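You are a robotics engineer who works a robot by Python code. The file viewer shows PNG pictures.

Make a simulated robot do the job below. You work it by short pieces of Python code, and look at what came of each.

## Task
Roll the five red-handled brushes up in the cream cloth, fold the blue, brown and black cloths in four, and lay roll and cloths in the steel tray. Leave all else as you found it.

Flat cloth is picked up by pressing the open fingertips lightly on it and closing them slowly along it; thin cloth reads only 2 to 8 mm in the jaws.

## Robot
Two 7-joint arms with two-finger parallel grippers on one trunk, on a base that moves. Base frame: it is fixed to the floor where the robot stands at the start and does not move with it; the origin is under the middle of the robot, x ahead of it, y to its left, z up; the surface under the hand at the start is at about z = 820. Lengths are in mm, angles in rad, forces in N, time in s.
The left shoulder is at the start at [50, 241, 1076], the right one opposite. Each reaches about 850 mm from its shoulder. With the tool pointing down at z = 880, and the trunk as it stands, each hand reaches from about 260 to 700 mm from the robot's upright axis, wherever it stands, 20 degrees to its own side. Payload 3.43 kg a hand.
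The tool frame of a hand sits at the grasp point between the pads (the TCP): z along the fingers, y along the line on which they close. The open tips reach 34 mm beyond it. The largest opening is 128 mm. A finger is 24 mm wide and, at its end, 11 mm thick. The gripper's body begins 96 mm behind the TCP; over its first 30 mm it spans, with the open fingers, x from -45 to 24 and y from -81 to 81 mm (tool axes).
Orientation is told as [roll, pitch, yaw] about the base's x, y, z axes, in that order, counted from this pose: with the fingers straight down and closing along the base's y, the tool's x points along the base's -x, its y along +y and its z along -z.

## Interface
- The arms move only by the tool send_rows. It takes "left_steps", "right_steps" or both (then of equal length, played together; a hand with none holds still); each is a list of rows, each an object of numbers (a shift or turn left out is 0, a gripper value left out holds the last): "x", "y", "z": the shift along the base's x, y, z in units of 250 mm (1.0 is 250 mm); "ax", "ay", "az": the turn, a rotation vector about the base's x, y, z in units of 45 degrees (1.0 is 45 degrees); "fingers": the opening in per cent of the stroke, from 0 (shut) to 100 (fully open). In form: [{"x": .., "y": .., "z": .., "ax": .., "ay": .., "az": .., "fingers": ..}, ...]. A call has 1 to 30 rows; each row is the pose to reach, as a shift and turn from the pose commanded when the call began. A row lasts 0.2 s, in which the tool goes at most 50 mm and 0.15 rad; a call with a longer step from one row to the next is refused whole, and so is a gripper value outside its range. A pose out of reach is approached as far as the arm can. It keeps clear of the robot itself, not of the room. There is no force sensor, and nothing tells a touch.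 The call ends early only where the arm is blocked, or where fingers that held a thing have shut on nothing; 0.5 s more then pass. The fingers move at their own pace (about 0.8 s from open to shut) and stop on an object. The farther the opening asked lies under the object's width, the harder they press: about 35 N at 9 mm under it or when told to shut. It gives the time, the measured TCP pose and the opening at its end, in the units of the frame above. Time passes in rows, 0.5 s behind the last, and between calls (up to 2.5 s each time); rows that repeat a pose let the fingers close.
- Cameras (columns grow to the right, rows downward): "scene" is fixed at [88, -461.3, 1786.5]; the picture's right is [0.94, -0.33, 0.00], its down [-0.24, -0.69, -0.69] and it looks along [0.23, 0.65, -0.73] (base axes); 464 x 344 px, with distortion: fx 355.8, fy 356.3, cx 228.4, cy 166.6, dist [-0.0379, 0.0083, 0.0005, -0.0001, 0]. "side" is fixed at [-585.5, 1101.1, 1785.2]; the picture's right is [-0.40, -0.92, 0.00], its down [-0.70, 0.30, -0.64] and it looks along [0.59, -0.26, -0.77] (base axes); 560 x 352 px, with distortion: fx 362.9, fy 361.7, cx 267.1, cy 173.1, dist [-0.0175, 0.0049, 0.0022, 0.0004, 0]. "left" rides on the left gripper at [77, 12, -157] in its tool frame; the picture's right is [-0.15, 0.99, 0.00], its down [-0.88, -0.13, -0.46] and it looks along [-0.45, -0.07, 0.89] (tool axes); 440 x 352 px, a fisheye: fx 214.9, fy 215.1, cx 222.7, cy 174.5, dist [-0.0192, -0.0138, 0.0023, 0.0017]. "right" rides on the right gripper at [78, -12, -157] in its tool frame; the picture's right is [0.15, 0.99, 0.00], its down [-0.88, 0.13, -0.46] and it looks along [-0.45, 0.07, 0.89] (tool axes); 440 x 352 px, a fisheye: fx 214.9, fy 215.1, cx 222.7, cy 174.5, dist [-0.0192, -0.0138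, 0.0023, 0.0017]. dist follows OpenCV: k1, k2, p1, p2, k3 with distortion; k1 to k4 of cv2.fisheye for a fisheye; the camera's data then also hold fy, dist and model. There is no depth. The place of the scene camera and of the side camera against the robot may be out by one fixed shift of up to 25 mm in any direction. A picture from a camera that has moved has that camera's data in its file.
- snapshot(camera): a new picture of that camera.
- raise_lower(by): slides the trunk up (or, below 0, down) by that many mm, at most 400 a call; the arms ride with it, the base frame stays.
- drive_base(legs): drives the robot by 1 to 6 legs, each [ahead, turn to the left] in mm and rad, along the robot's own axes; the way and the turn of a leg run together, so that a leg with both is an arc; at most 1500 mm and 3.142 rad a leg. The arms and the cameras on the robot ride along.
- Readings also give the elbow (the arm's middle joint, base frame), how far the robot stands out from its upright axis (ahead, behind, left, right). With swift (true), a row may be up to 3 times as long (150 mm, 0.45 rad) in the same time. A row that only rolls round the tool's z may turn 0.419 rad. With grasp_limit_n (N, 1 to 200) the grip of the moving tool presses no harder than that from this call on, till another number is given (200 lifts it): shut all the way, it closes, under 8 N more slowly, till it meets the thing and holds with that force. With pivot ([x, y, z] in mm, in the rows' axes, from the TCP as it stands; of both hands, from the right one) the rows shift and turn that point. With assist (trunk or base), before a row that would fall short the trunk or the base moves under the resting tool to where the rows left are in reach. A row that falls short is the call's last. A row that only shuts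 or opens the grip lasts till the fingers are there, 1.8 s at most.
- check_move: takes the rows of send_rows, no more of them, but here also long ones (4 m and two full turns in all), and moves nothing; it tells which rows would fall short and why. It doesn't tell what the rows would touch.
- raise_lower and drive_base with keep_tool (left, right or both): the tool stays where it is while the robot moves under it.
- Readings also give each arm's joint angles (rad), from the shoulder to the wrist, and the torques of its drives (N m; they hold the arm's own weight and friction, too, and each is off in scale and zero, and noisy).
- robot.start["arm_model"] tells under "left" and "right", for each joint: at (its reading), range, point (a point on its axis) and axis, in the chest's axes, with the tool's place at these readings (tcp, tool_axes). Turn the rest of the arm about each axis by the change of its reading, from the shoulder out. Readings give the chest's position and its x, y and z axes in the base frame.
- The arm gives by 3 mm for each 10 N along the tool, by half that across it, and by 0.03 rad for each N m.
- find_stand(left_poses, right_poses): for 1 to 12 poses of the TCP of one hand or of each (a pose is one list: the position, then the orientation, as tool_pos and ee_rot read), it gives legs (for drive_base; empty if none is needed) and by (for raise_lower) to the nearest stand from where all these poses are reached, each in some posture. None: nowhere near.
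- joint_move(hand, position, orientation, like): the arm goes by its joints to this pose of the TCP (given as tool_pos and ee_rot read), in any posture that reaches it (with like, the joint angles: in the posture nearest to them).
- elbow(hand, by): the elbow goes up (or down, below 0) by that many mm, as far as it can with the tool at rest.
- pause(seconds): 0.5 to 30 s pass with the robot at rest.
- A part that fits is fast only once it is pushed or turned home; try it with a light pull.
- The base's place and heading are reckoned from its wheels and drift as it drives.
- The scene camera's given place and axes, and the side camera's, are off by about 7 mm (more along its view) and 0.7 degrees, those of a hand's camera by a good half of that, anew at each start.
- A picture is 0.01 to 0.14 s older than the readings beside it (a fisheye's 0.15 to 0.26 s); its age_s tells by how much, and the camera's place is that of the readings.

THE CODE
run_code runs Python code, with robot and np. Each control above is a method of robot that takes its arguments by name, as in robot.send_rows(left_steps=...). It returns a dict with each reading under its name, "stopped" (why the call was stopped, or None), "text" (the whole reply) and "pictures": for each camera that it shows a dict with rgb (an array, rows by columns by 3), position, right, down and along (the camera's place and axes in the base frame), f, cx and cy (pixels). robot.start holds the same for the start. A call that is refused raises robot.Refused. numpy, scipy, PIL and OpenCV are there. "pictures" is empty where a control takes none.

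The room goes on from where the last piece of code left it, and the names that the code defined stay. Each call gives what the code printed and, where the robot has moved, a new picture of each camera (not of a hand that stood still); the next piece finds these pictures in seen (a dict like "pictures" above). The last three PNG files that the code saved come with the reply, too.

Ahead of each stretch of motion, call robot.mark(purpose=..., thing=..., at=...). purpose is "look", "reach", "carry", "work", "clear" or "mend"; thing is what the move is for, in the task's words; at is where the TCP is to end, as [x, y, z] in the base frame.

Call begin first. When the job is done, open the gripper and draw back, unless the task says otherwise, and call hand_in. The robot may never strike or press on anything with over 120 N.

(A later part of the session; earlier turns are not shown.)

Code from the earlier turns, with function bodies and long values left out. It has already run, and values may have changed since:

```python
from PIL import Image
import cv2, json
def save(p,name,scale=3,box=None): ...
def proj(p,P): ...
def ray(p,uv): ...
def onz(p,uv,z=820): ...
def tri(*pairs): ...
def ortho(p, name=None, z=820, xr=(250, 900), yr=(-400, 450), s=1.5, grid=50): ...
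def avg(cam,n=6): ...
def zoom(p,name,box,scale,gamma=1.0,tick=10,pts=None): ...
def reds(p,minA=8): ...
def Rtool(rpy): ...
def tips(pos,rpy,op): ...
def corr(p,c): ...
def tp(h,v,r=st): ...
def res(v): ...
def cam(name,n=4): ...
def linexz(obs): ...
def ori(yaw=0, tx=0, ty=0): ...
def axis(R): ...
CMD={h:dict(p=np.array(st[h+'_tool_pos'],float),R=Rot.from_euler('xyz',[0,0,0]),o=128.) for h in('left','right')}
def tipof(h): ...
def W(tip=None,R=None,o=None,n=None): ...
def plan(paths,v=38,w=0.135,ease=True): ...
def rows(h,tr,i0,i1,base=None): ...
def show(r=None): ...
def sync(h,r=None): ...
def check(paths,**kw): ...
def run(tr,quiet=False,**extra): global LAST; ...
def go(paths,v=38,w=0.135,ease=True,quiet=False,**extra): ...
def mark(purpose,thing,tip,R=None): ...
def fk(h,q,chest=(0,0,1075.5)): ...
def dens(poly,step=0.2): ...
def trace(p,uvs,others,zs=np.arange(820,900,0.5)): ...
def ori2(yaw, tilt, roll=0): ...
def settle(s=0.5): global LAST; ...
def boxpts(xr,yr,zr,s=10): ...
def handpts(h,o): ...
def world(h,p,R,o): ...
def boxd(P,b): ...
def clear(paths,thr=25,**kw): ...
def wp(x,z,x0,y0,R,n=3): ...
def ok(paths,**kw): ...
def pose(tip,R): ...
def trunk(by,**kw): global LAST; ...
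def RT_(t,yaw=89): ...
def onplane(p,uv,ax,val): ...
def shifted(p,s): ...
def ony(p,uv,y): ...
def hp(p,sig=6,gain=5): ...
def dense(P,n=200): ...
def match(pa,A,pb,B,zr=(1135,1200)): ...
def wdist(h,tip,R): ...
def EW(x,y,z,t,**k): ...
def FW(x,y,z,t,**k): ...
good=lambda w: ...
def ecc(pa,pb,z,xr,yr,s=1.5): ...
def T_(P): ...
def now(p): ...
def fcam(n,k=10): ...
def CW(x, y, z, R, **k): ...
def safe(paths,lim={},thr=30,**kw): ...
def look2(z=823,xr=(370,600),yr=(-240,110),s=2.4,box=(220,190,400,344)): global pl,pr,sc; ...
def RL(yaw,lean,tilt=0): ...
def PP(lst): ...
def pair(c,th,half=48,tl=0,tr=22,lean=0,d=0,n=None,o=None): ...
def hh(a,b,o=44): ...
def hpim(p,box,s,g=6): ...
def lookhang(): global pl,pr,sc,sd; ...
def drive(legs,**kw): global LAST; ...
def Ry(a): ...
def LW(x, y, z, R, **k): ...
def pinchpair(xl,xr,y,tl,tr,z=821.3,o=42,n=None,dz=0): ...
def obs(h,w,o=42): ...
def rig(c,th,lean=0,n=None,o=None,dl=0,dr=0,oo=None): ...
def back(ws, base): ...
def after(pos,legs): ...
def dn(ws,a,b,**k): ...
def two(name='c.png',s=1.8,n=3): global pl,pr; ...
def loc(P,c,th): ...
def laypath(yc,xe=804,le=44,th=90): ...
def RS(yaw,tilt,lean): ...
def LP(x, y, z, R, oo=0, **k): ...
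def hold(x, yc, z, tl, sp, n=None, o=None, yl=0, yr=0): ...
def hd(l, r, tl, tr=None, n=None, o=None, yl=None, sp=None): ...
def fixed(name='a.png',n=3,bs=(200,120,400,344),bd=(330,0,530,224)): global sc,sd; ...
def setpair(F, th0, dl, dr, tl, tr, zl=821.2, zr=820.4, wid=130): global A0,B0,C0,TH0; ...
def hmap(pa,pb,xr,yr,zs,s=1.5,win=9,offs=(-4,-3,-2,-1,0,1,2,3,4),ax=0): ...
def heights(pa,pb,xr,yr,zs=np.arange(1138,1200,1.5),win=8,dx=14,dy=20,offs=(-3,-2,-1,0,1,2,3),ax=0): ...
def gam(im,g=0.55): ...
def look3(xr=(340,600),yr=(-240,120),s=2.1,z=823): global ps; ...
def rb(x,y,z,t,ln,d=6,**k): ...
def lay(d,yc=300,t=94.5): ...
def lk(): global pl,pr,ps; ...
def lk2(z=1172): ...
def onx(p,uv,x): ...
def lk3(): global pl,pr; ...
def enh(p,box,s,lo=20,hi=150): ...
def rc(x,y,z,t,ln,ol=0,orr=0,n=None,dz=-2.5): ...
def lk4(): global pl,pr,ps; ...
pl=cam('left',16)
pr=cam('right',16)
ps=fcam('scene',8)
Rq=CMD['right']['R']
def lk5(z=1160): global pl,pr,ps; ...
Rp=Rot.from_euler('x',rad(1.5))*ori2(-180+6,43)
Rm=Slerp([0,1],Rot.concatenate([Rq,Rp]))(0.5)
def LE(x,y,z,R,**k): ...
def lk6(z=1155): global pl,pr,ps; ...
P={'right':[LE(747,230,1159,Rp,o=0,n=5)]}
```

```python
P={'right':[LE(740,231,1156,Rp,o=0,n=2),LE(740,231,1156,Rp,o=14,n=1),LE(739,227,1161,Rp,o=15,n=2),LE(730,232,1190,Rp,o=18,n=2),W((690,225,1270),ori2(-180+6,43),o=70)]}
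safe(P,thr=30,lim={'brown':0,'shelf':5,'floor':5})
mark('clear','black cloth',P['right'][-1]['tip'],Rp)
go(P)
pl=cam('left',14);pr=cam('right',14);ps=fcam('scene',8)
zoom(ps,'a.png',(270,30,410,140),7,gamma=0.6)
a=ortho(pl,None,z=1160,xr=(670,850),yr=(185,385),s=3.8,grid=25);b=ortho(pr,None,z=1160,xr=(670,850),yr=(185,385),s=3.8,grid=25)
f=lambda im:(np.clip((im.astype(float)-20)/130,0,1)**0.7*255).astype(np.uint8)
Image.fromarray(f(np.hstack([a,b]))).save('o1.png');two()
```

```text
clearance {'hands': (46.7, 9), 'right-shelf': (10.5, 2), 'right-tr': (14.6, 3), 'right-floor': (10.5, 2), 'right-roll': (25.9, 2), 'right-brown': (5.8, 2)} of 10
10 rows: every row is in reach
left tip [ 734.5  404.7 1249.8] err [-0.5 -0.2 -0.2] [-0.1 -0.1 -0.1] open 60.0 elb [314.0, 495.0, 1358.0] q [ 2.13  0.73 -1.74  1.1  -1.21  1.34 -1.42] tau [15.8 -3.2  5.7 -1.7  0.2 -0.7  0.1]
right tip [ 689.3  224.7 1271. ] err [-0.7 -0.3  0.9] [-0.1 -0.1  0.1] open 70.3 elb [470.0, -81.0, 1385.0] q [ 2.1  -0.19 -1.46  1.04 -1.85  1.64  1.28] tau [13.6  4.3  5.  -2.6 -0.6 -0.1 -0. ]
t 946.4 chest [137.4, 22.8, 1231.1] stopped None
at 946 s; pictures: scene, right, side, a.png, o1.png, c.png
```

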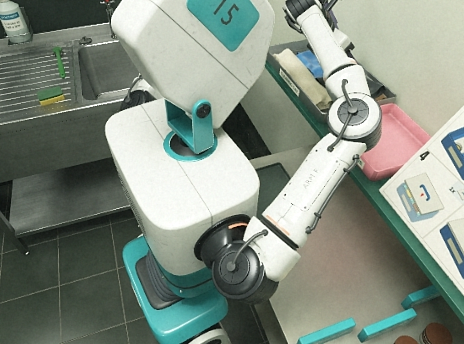

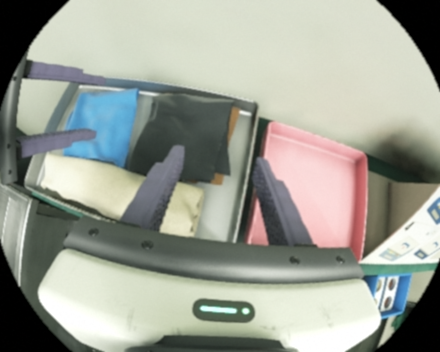

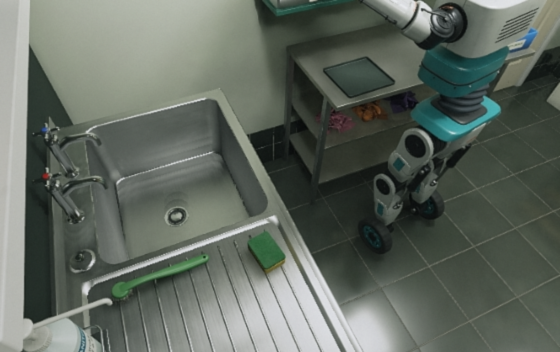

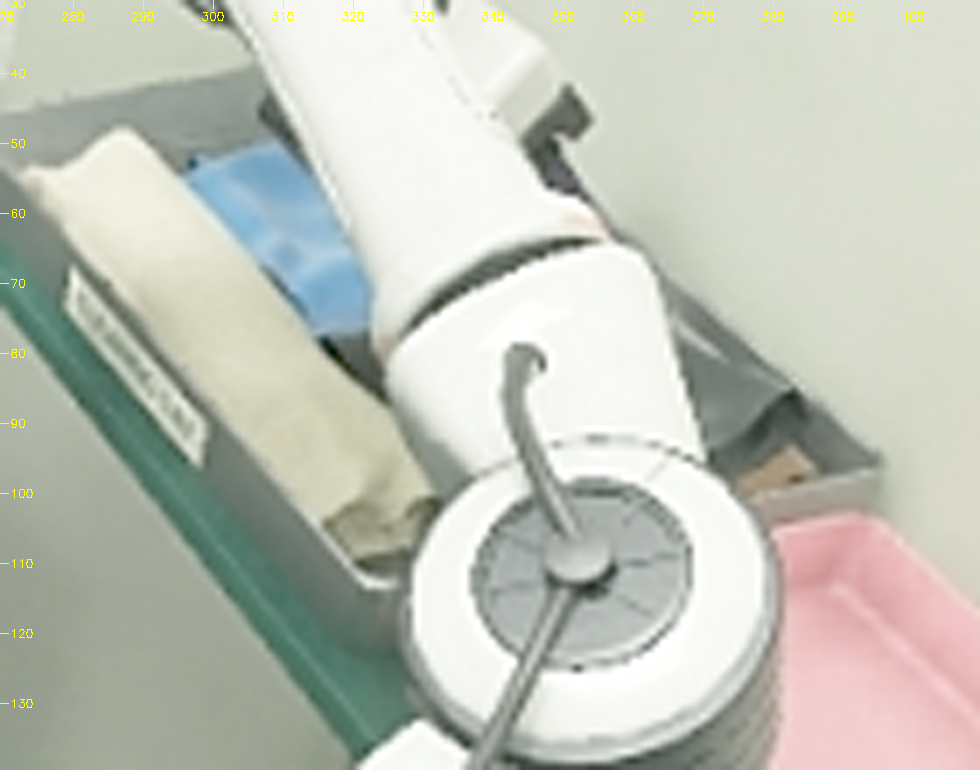

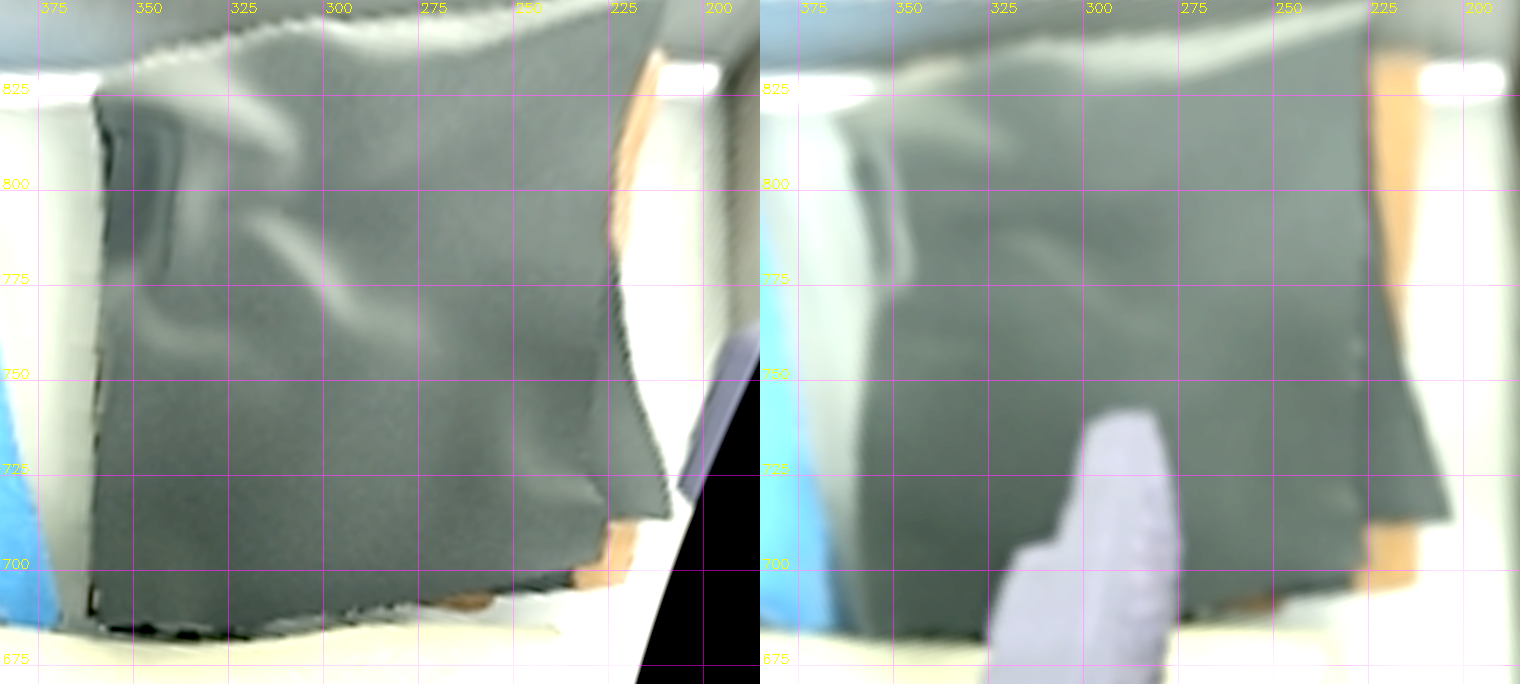

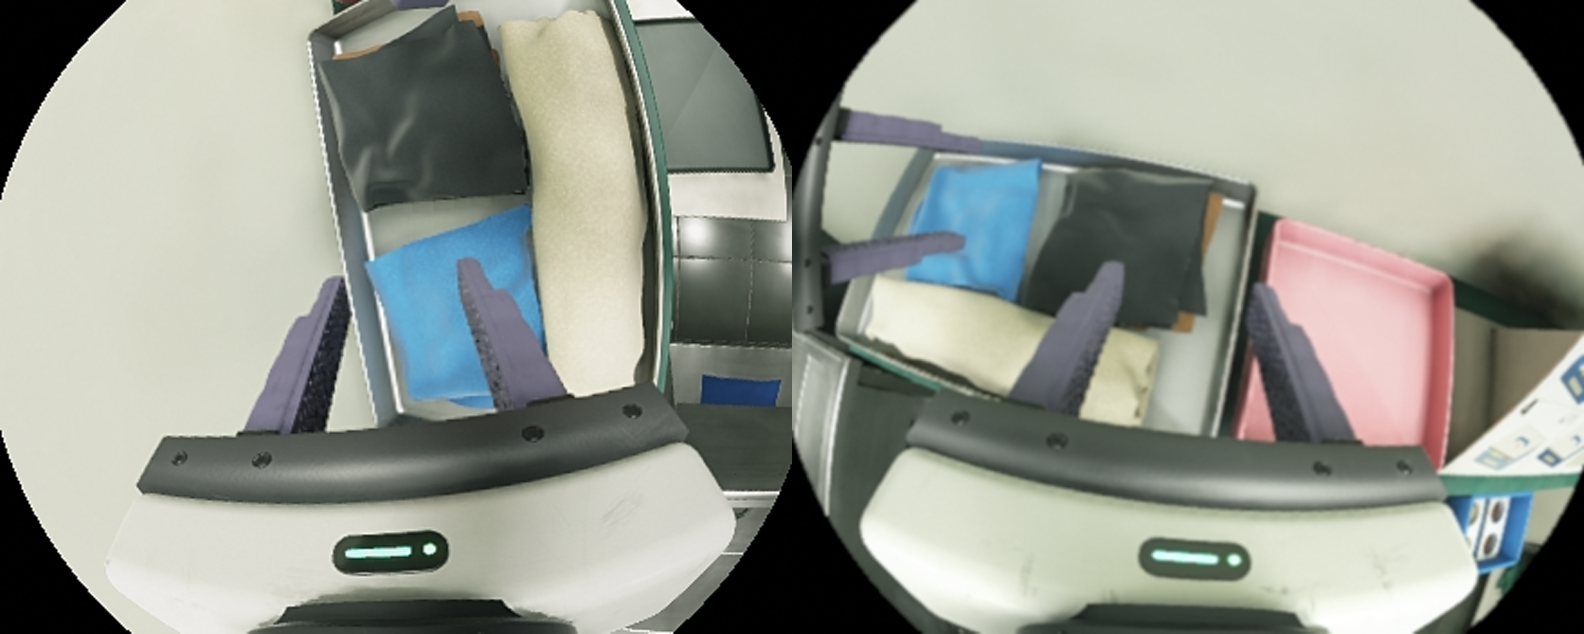

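```python
Image.fromarray(enh(pl,(165,0,310,130),7,20,140)).save('z1.png');Image.fromarray(enh(pr,(120,80,265,200),7,20,140)).save('z2.png')
print(tri((pl,(177.5,34)),(pr,(235.5,99.5))))
print(tri((pl,(253,3.5)),(pr,(230.5,174.5))))
print(tri((pl,(204,117)),(pr,(155,96))))
```

```text
(array([ 835. ,  221.2, 1180. ]), [1.0, 1.0])
(array([ 719.9,  200. , 1141.3]), [0.4, 0.4])
(array([ 821.3,  360.4, 1161.4]), [0.1, 0.1])
at 946 s; pictures: z1.png, z2.png
```

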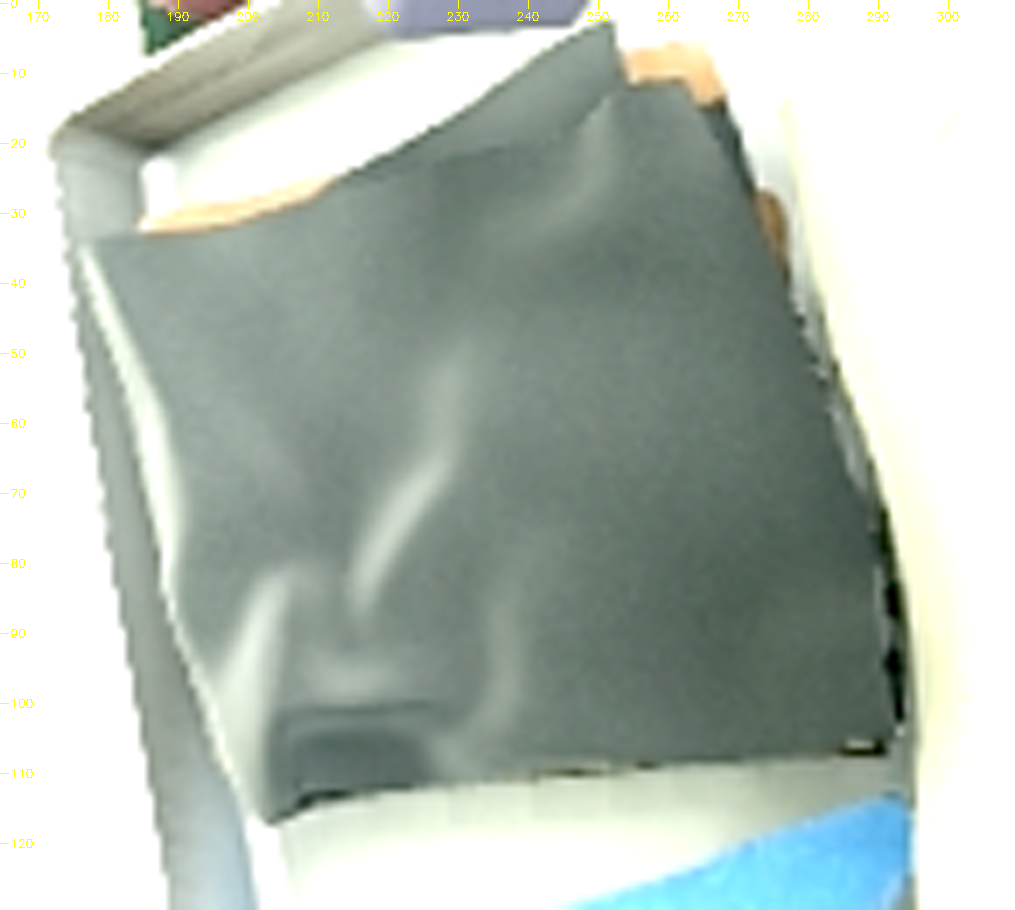

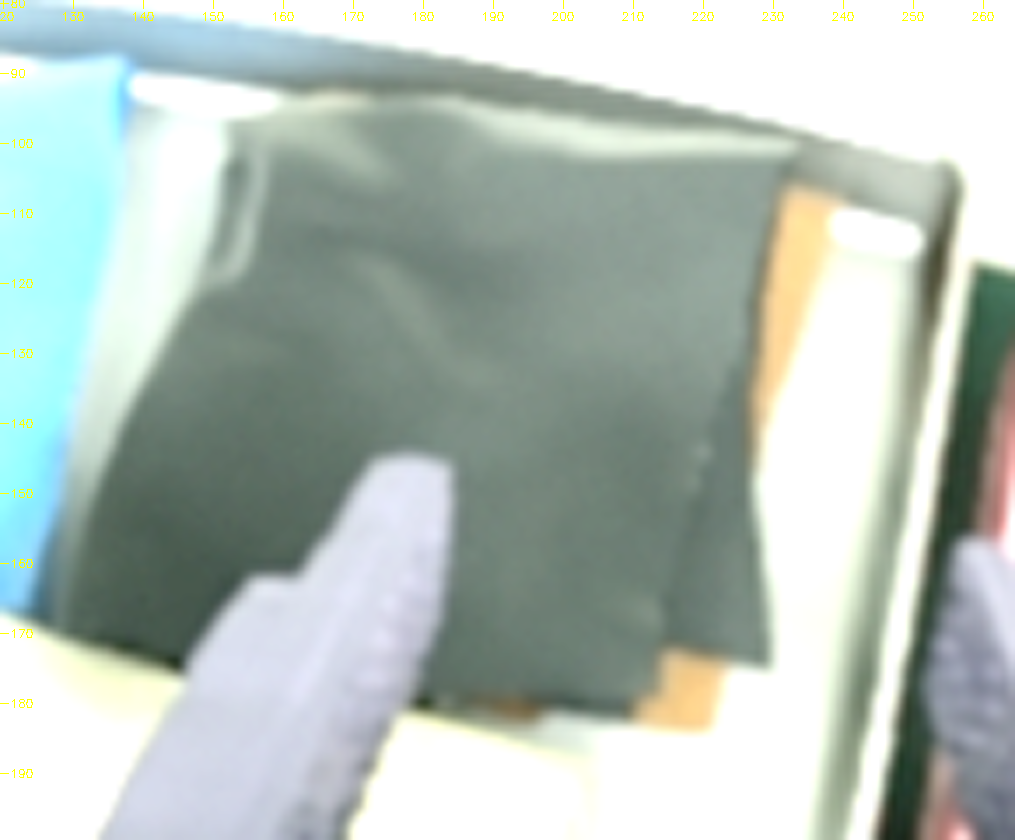

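```python
wl=W((600,455,1310),RS(88,11,45),o=100);wr=W((575,95,1300),ori2(-180+6,48),o=100)
P=PP([(wl,wr)]);print(wdist('left',wl['tip'],wl['R']),wdist('right',wr['tip'],wr['R']),np.degrees((wl['R']*CMD['left']['R'].inv()).magnitude()))
safe(P,thr=80,v=34)
mark('clear','steel tray',wr['tip'],wr['R'])
go(P,v=34)
two();ps=fcam('scene',12);pd_=fcam('side',12)
zoom(ps,'a.png',(200,20,464,344),3.2,gamma=0.8,tick=20)
s0=robot.start['pictures']
Image.fromarray(np.hstack([cv2.resize(s0['scene']['rgb'],None,fx=1.7,fy=1.7,interpolation=cv2.INTER_CUBIC),cv2.resize(ps['rgb'],None,fx=1.7,fy=1.7,interpolation=cv2.INTER_CUBIC)])).save('o1.png')
```

```text
449.0 402.0 12.164923648208454
clearance {'hands': (64.9, 0), 'left-tf': (68.2, 2), 'left-roll': (46.3, 0), 'right-pink': (77.8, 0)} of 7
7 rows: right hand would fall short: row 7 (row 7: the arm would meet the robot's body; short by 13.0 mm and 0.017 rad; the last pose is in reach with the trunk moved by -100.0 mm; with assist the robot looks for a place from which the rows are in reach)
Traceback (most recent call last):
  File "code344", line 3, in <module>
    safe(P,thr=80,v=34)
    ~~~~^^^^^^^^^^^^^^^
  File "code147", line 14, in safe
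    ok(paths,**kw)
    ~~^^^^^^^^^^^^
  File "code53", line 3, in ok
    r=check(paths,**kw);assert r.get('every row is in reach') is not None or 'every row is in reach' in r['text']
                               ^^^^^^^^^^^^^^^^^^^^^^^^^^^^^^^^^^^^^^^^^^^^^^^^^^^^^^^^^^^^^^^^^^^^^^^^^^^^^^^^^^
AssertionError
at 946 s; pictures: scene, side
```

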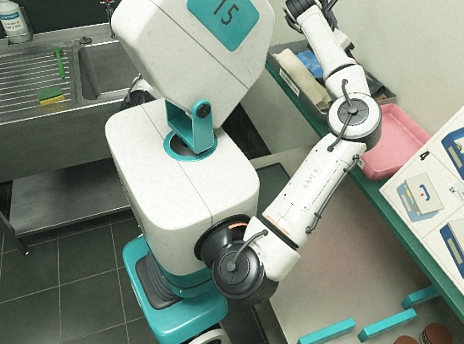

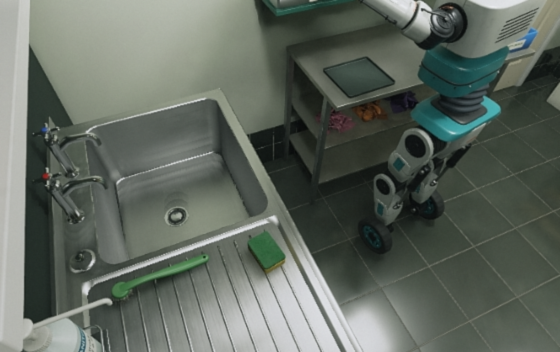

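```python
wl=W((610,455,1320),RS(88,11,42),o=100);wr=W((615,100,1295),ori2(-180+8,38),o=100)
P=PP([(wl,wr)])
safe(P,thr=80,v=34)
mark('clear','steel tray',wr['tip'],wr['R'])
go(P,v=34)
two();ps=fcam('scene',12);pd_=fcam('side',12)
s0=robot.start['pictures']
Image.fromarray(np.hstack([cv2.resize(s0['scene']['rgb'],None,fx=1.7,fy=1.7,interpolation=cv2.INTER_CUBIC),cv2.resize(ps['rgb'],None,fx=1.7,fy=1.7,interpolation=cv2.INTER_CUBIC)])).save('o1.png')
Image.fromarray(np.hstack([cv2.resize(s0['side']['rgb'],None,fx=1.4,fy=1.4,interpolation=cv2.INTER_CUBIC),cv2.resize(pd_['rgb'],None,fx=1.4,fy=1.4,interpolation=cv2.INTER_CUBIC)])).save('a.png')
```

```text
clearance {'hands': (68.8, 0), 'left-tf': (74.9, 2), 'left-roll': (48.3, 0), 'right-pink': (78.1, 0), 'right-card': (70.7, 5)} of 6
6 rows: every row is in reach
left tip [ 609.5  455.  1320. ] err [-0.5  0.  -0.1] [ 0.1 -0.2 -0.1] open 100.0 elb [197.0, 556.0, 1337.0] q [ 2.37  1.13 -1.69  1.51 -1.23  1.44 -1.4 ] tau [ 9.9 -7.4  5.7 -2.   0.1 -0.7  0. ]
right tip [ 615.3  100.2 1295.8] err [0.3 0.1 0.8] [0.2 0.  0. ] open 99.5 elb [474.0, -211.0, 1423.0] q [ 2.24  0.22 -1.4   1.61 -1.57  1.76  1.42] tau [11.3  1.6  5.2 -3.7 -0.5  0.  -0. ]
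t 948.1 chest [137.6, 22.7, 1231.6] stopped None
at 948 s; pictures: scene, right, left, side, c.png, o1.png, a.png
```

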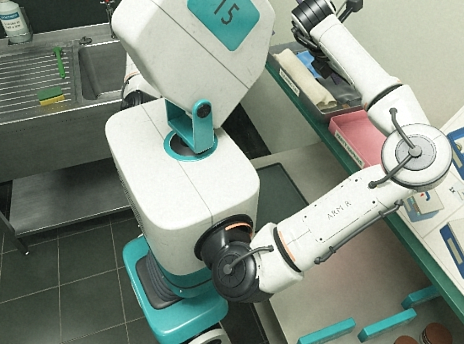

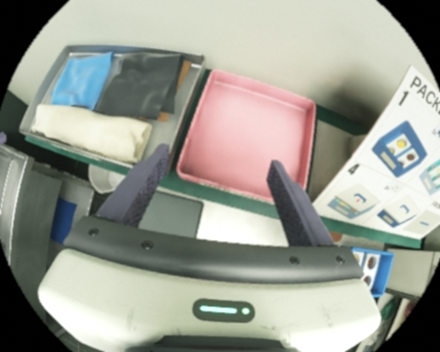

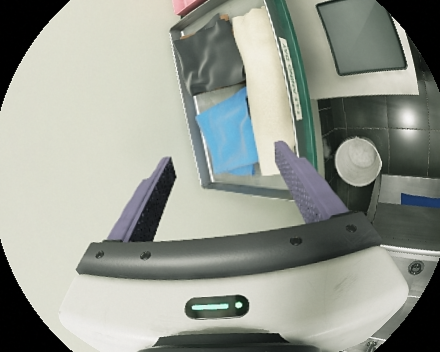

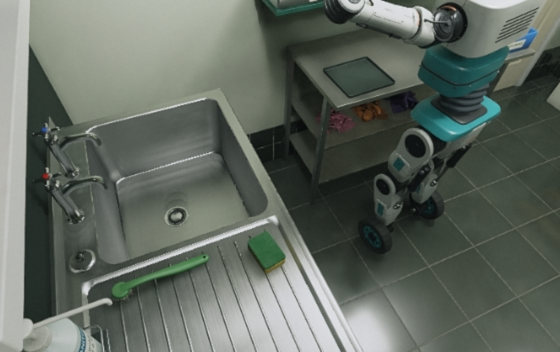

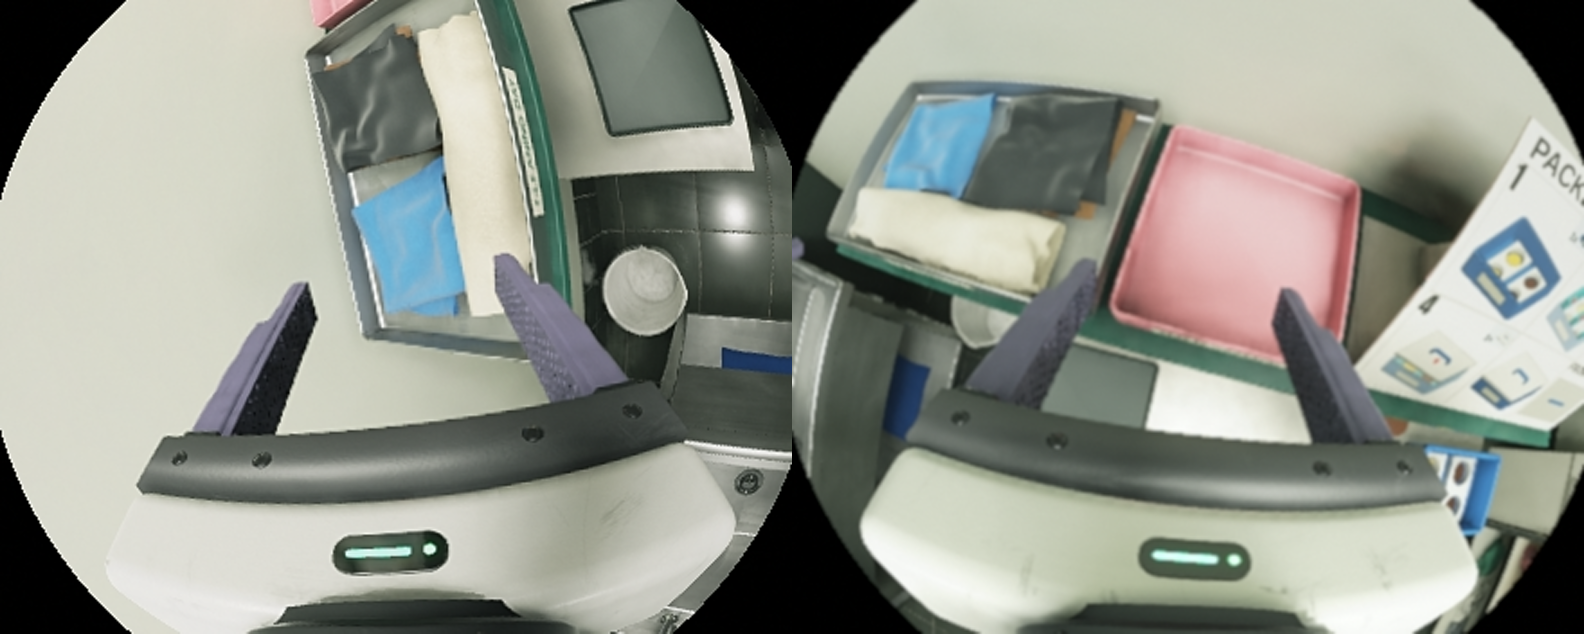

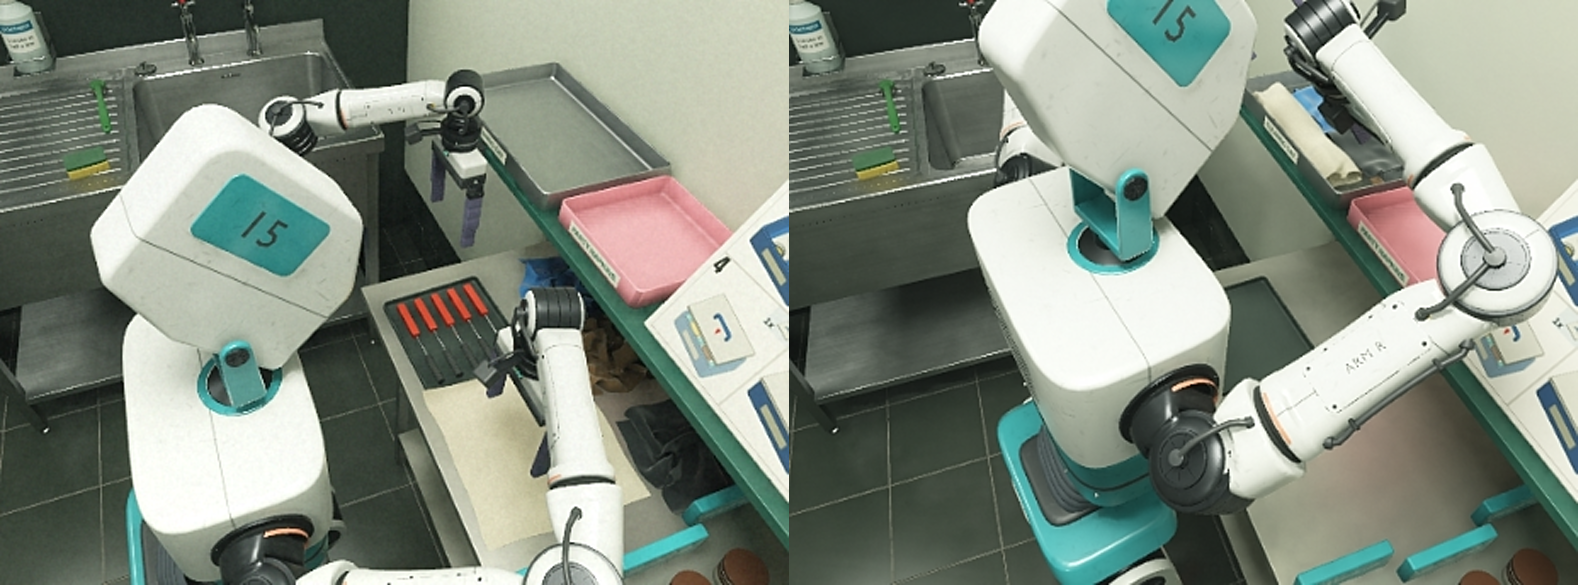

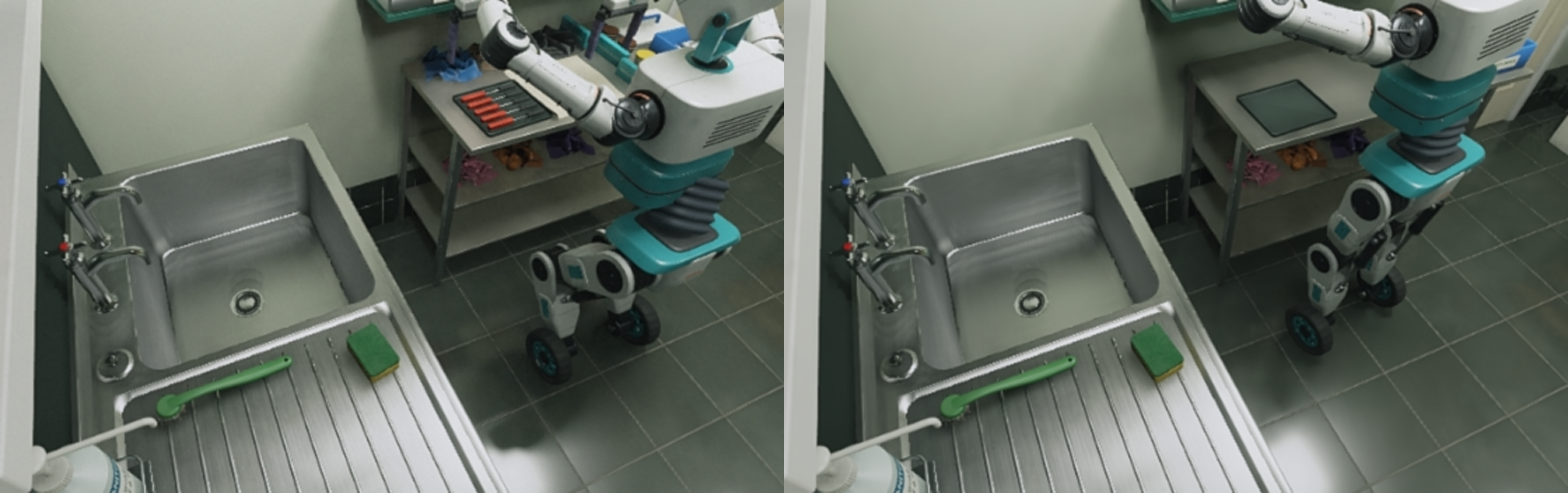

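```python
pl=cam('left',16);pr=cam('right',16)
a=ortho(pl,None,z=1156,xr=(590,860),yr=(170,580),s=3.4,grid=50)
Image.fromarray(gam(a,0.8)).save('o1.png')
zoom(pr,'z2.png',(10,30,220,190),6,gamma=0.8);
```

```text
at 948 s; pictures: o1.png, z2.png
```

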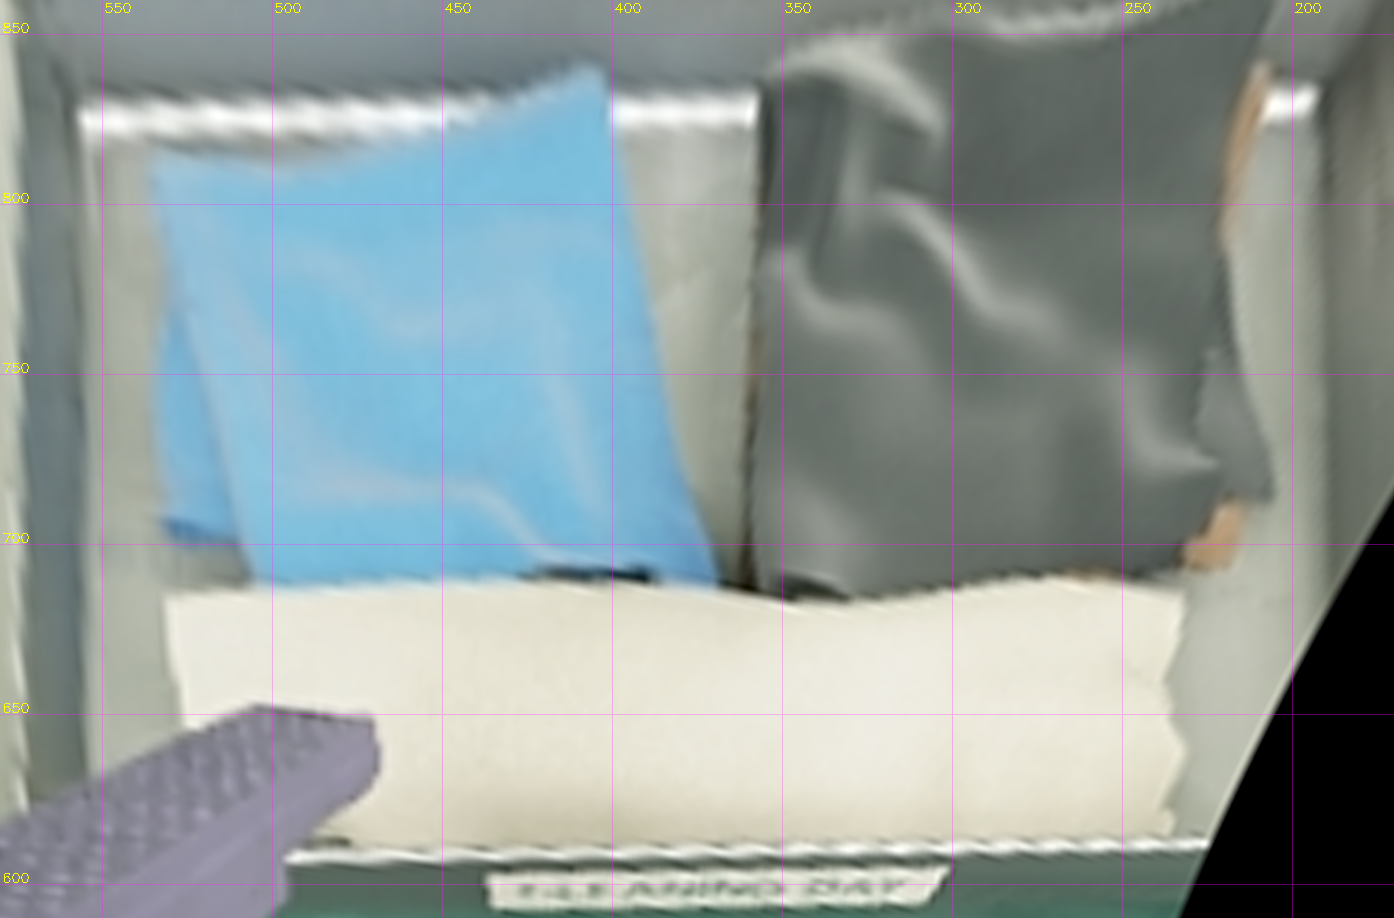

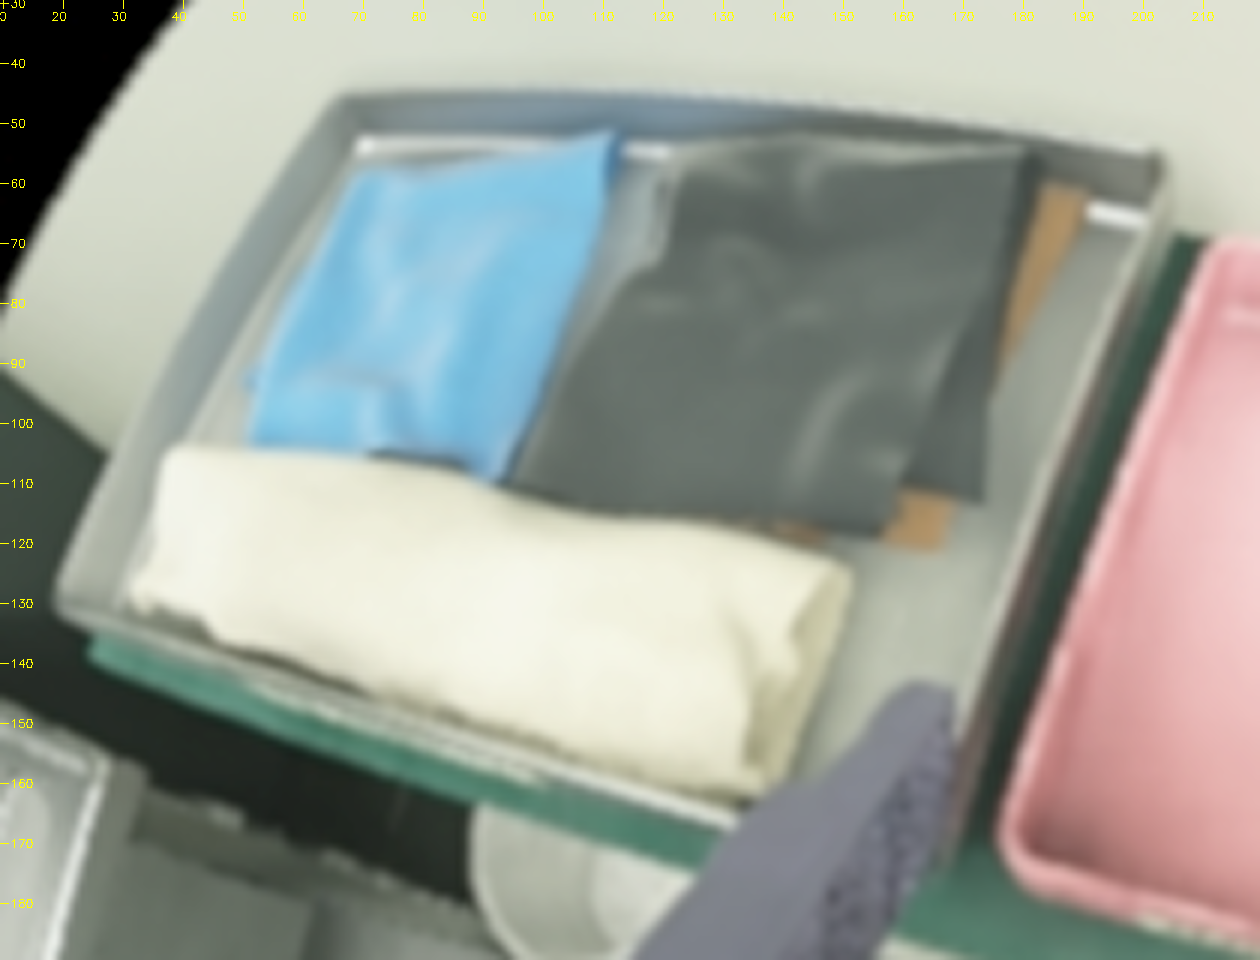

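Request:
hand_in()

```text
Handed in.
```

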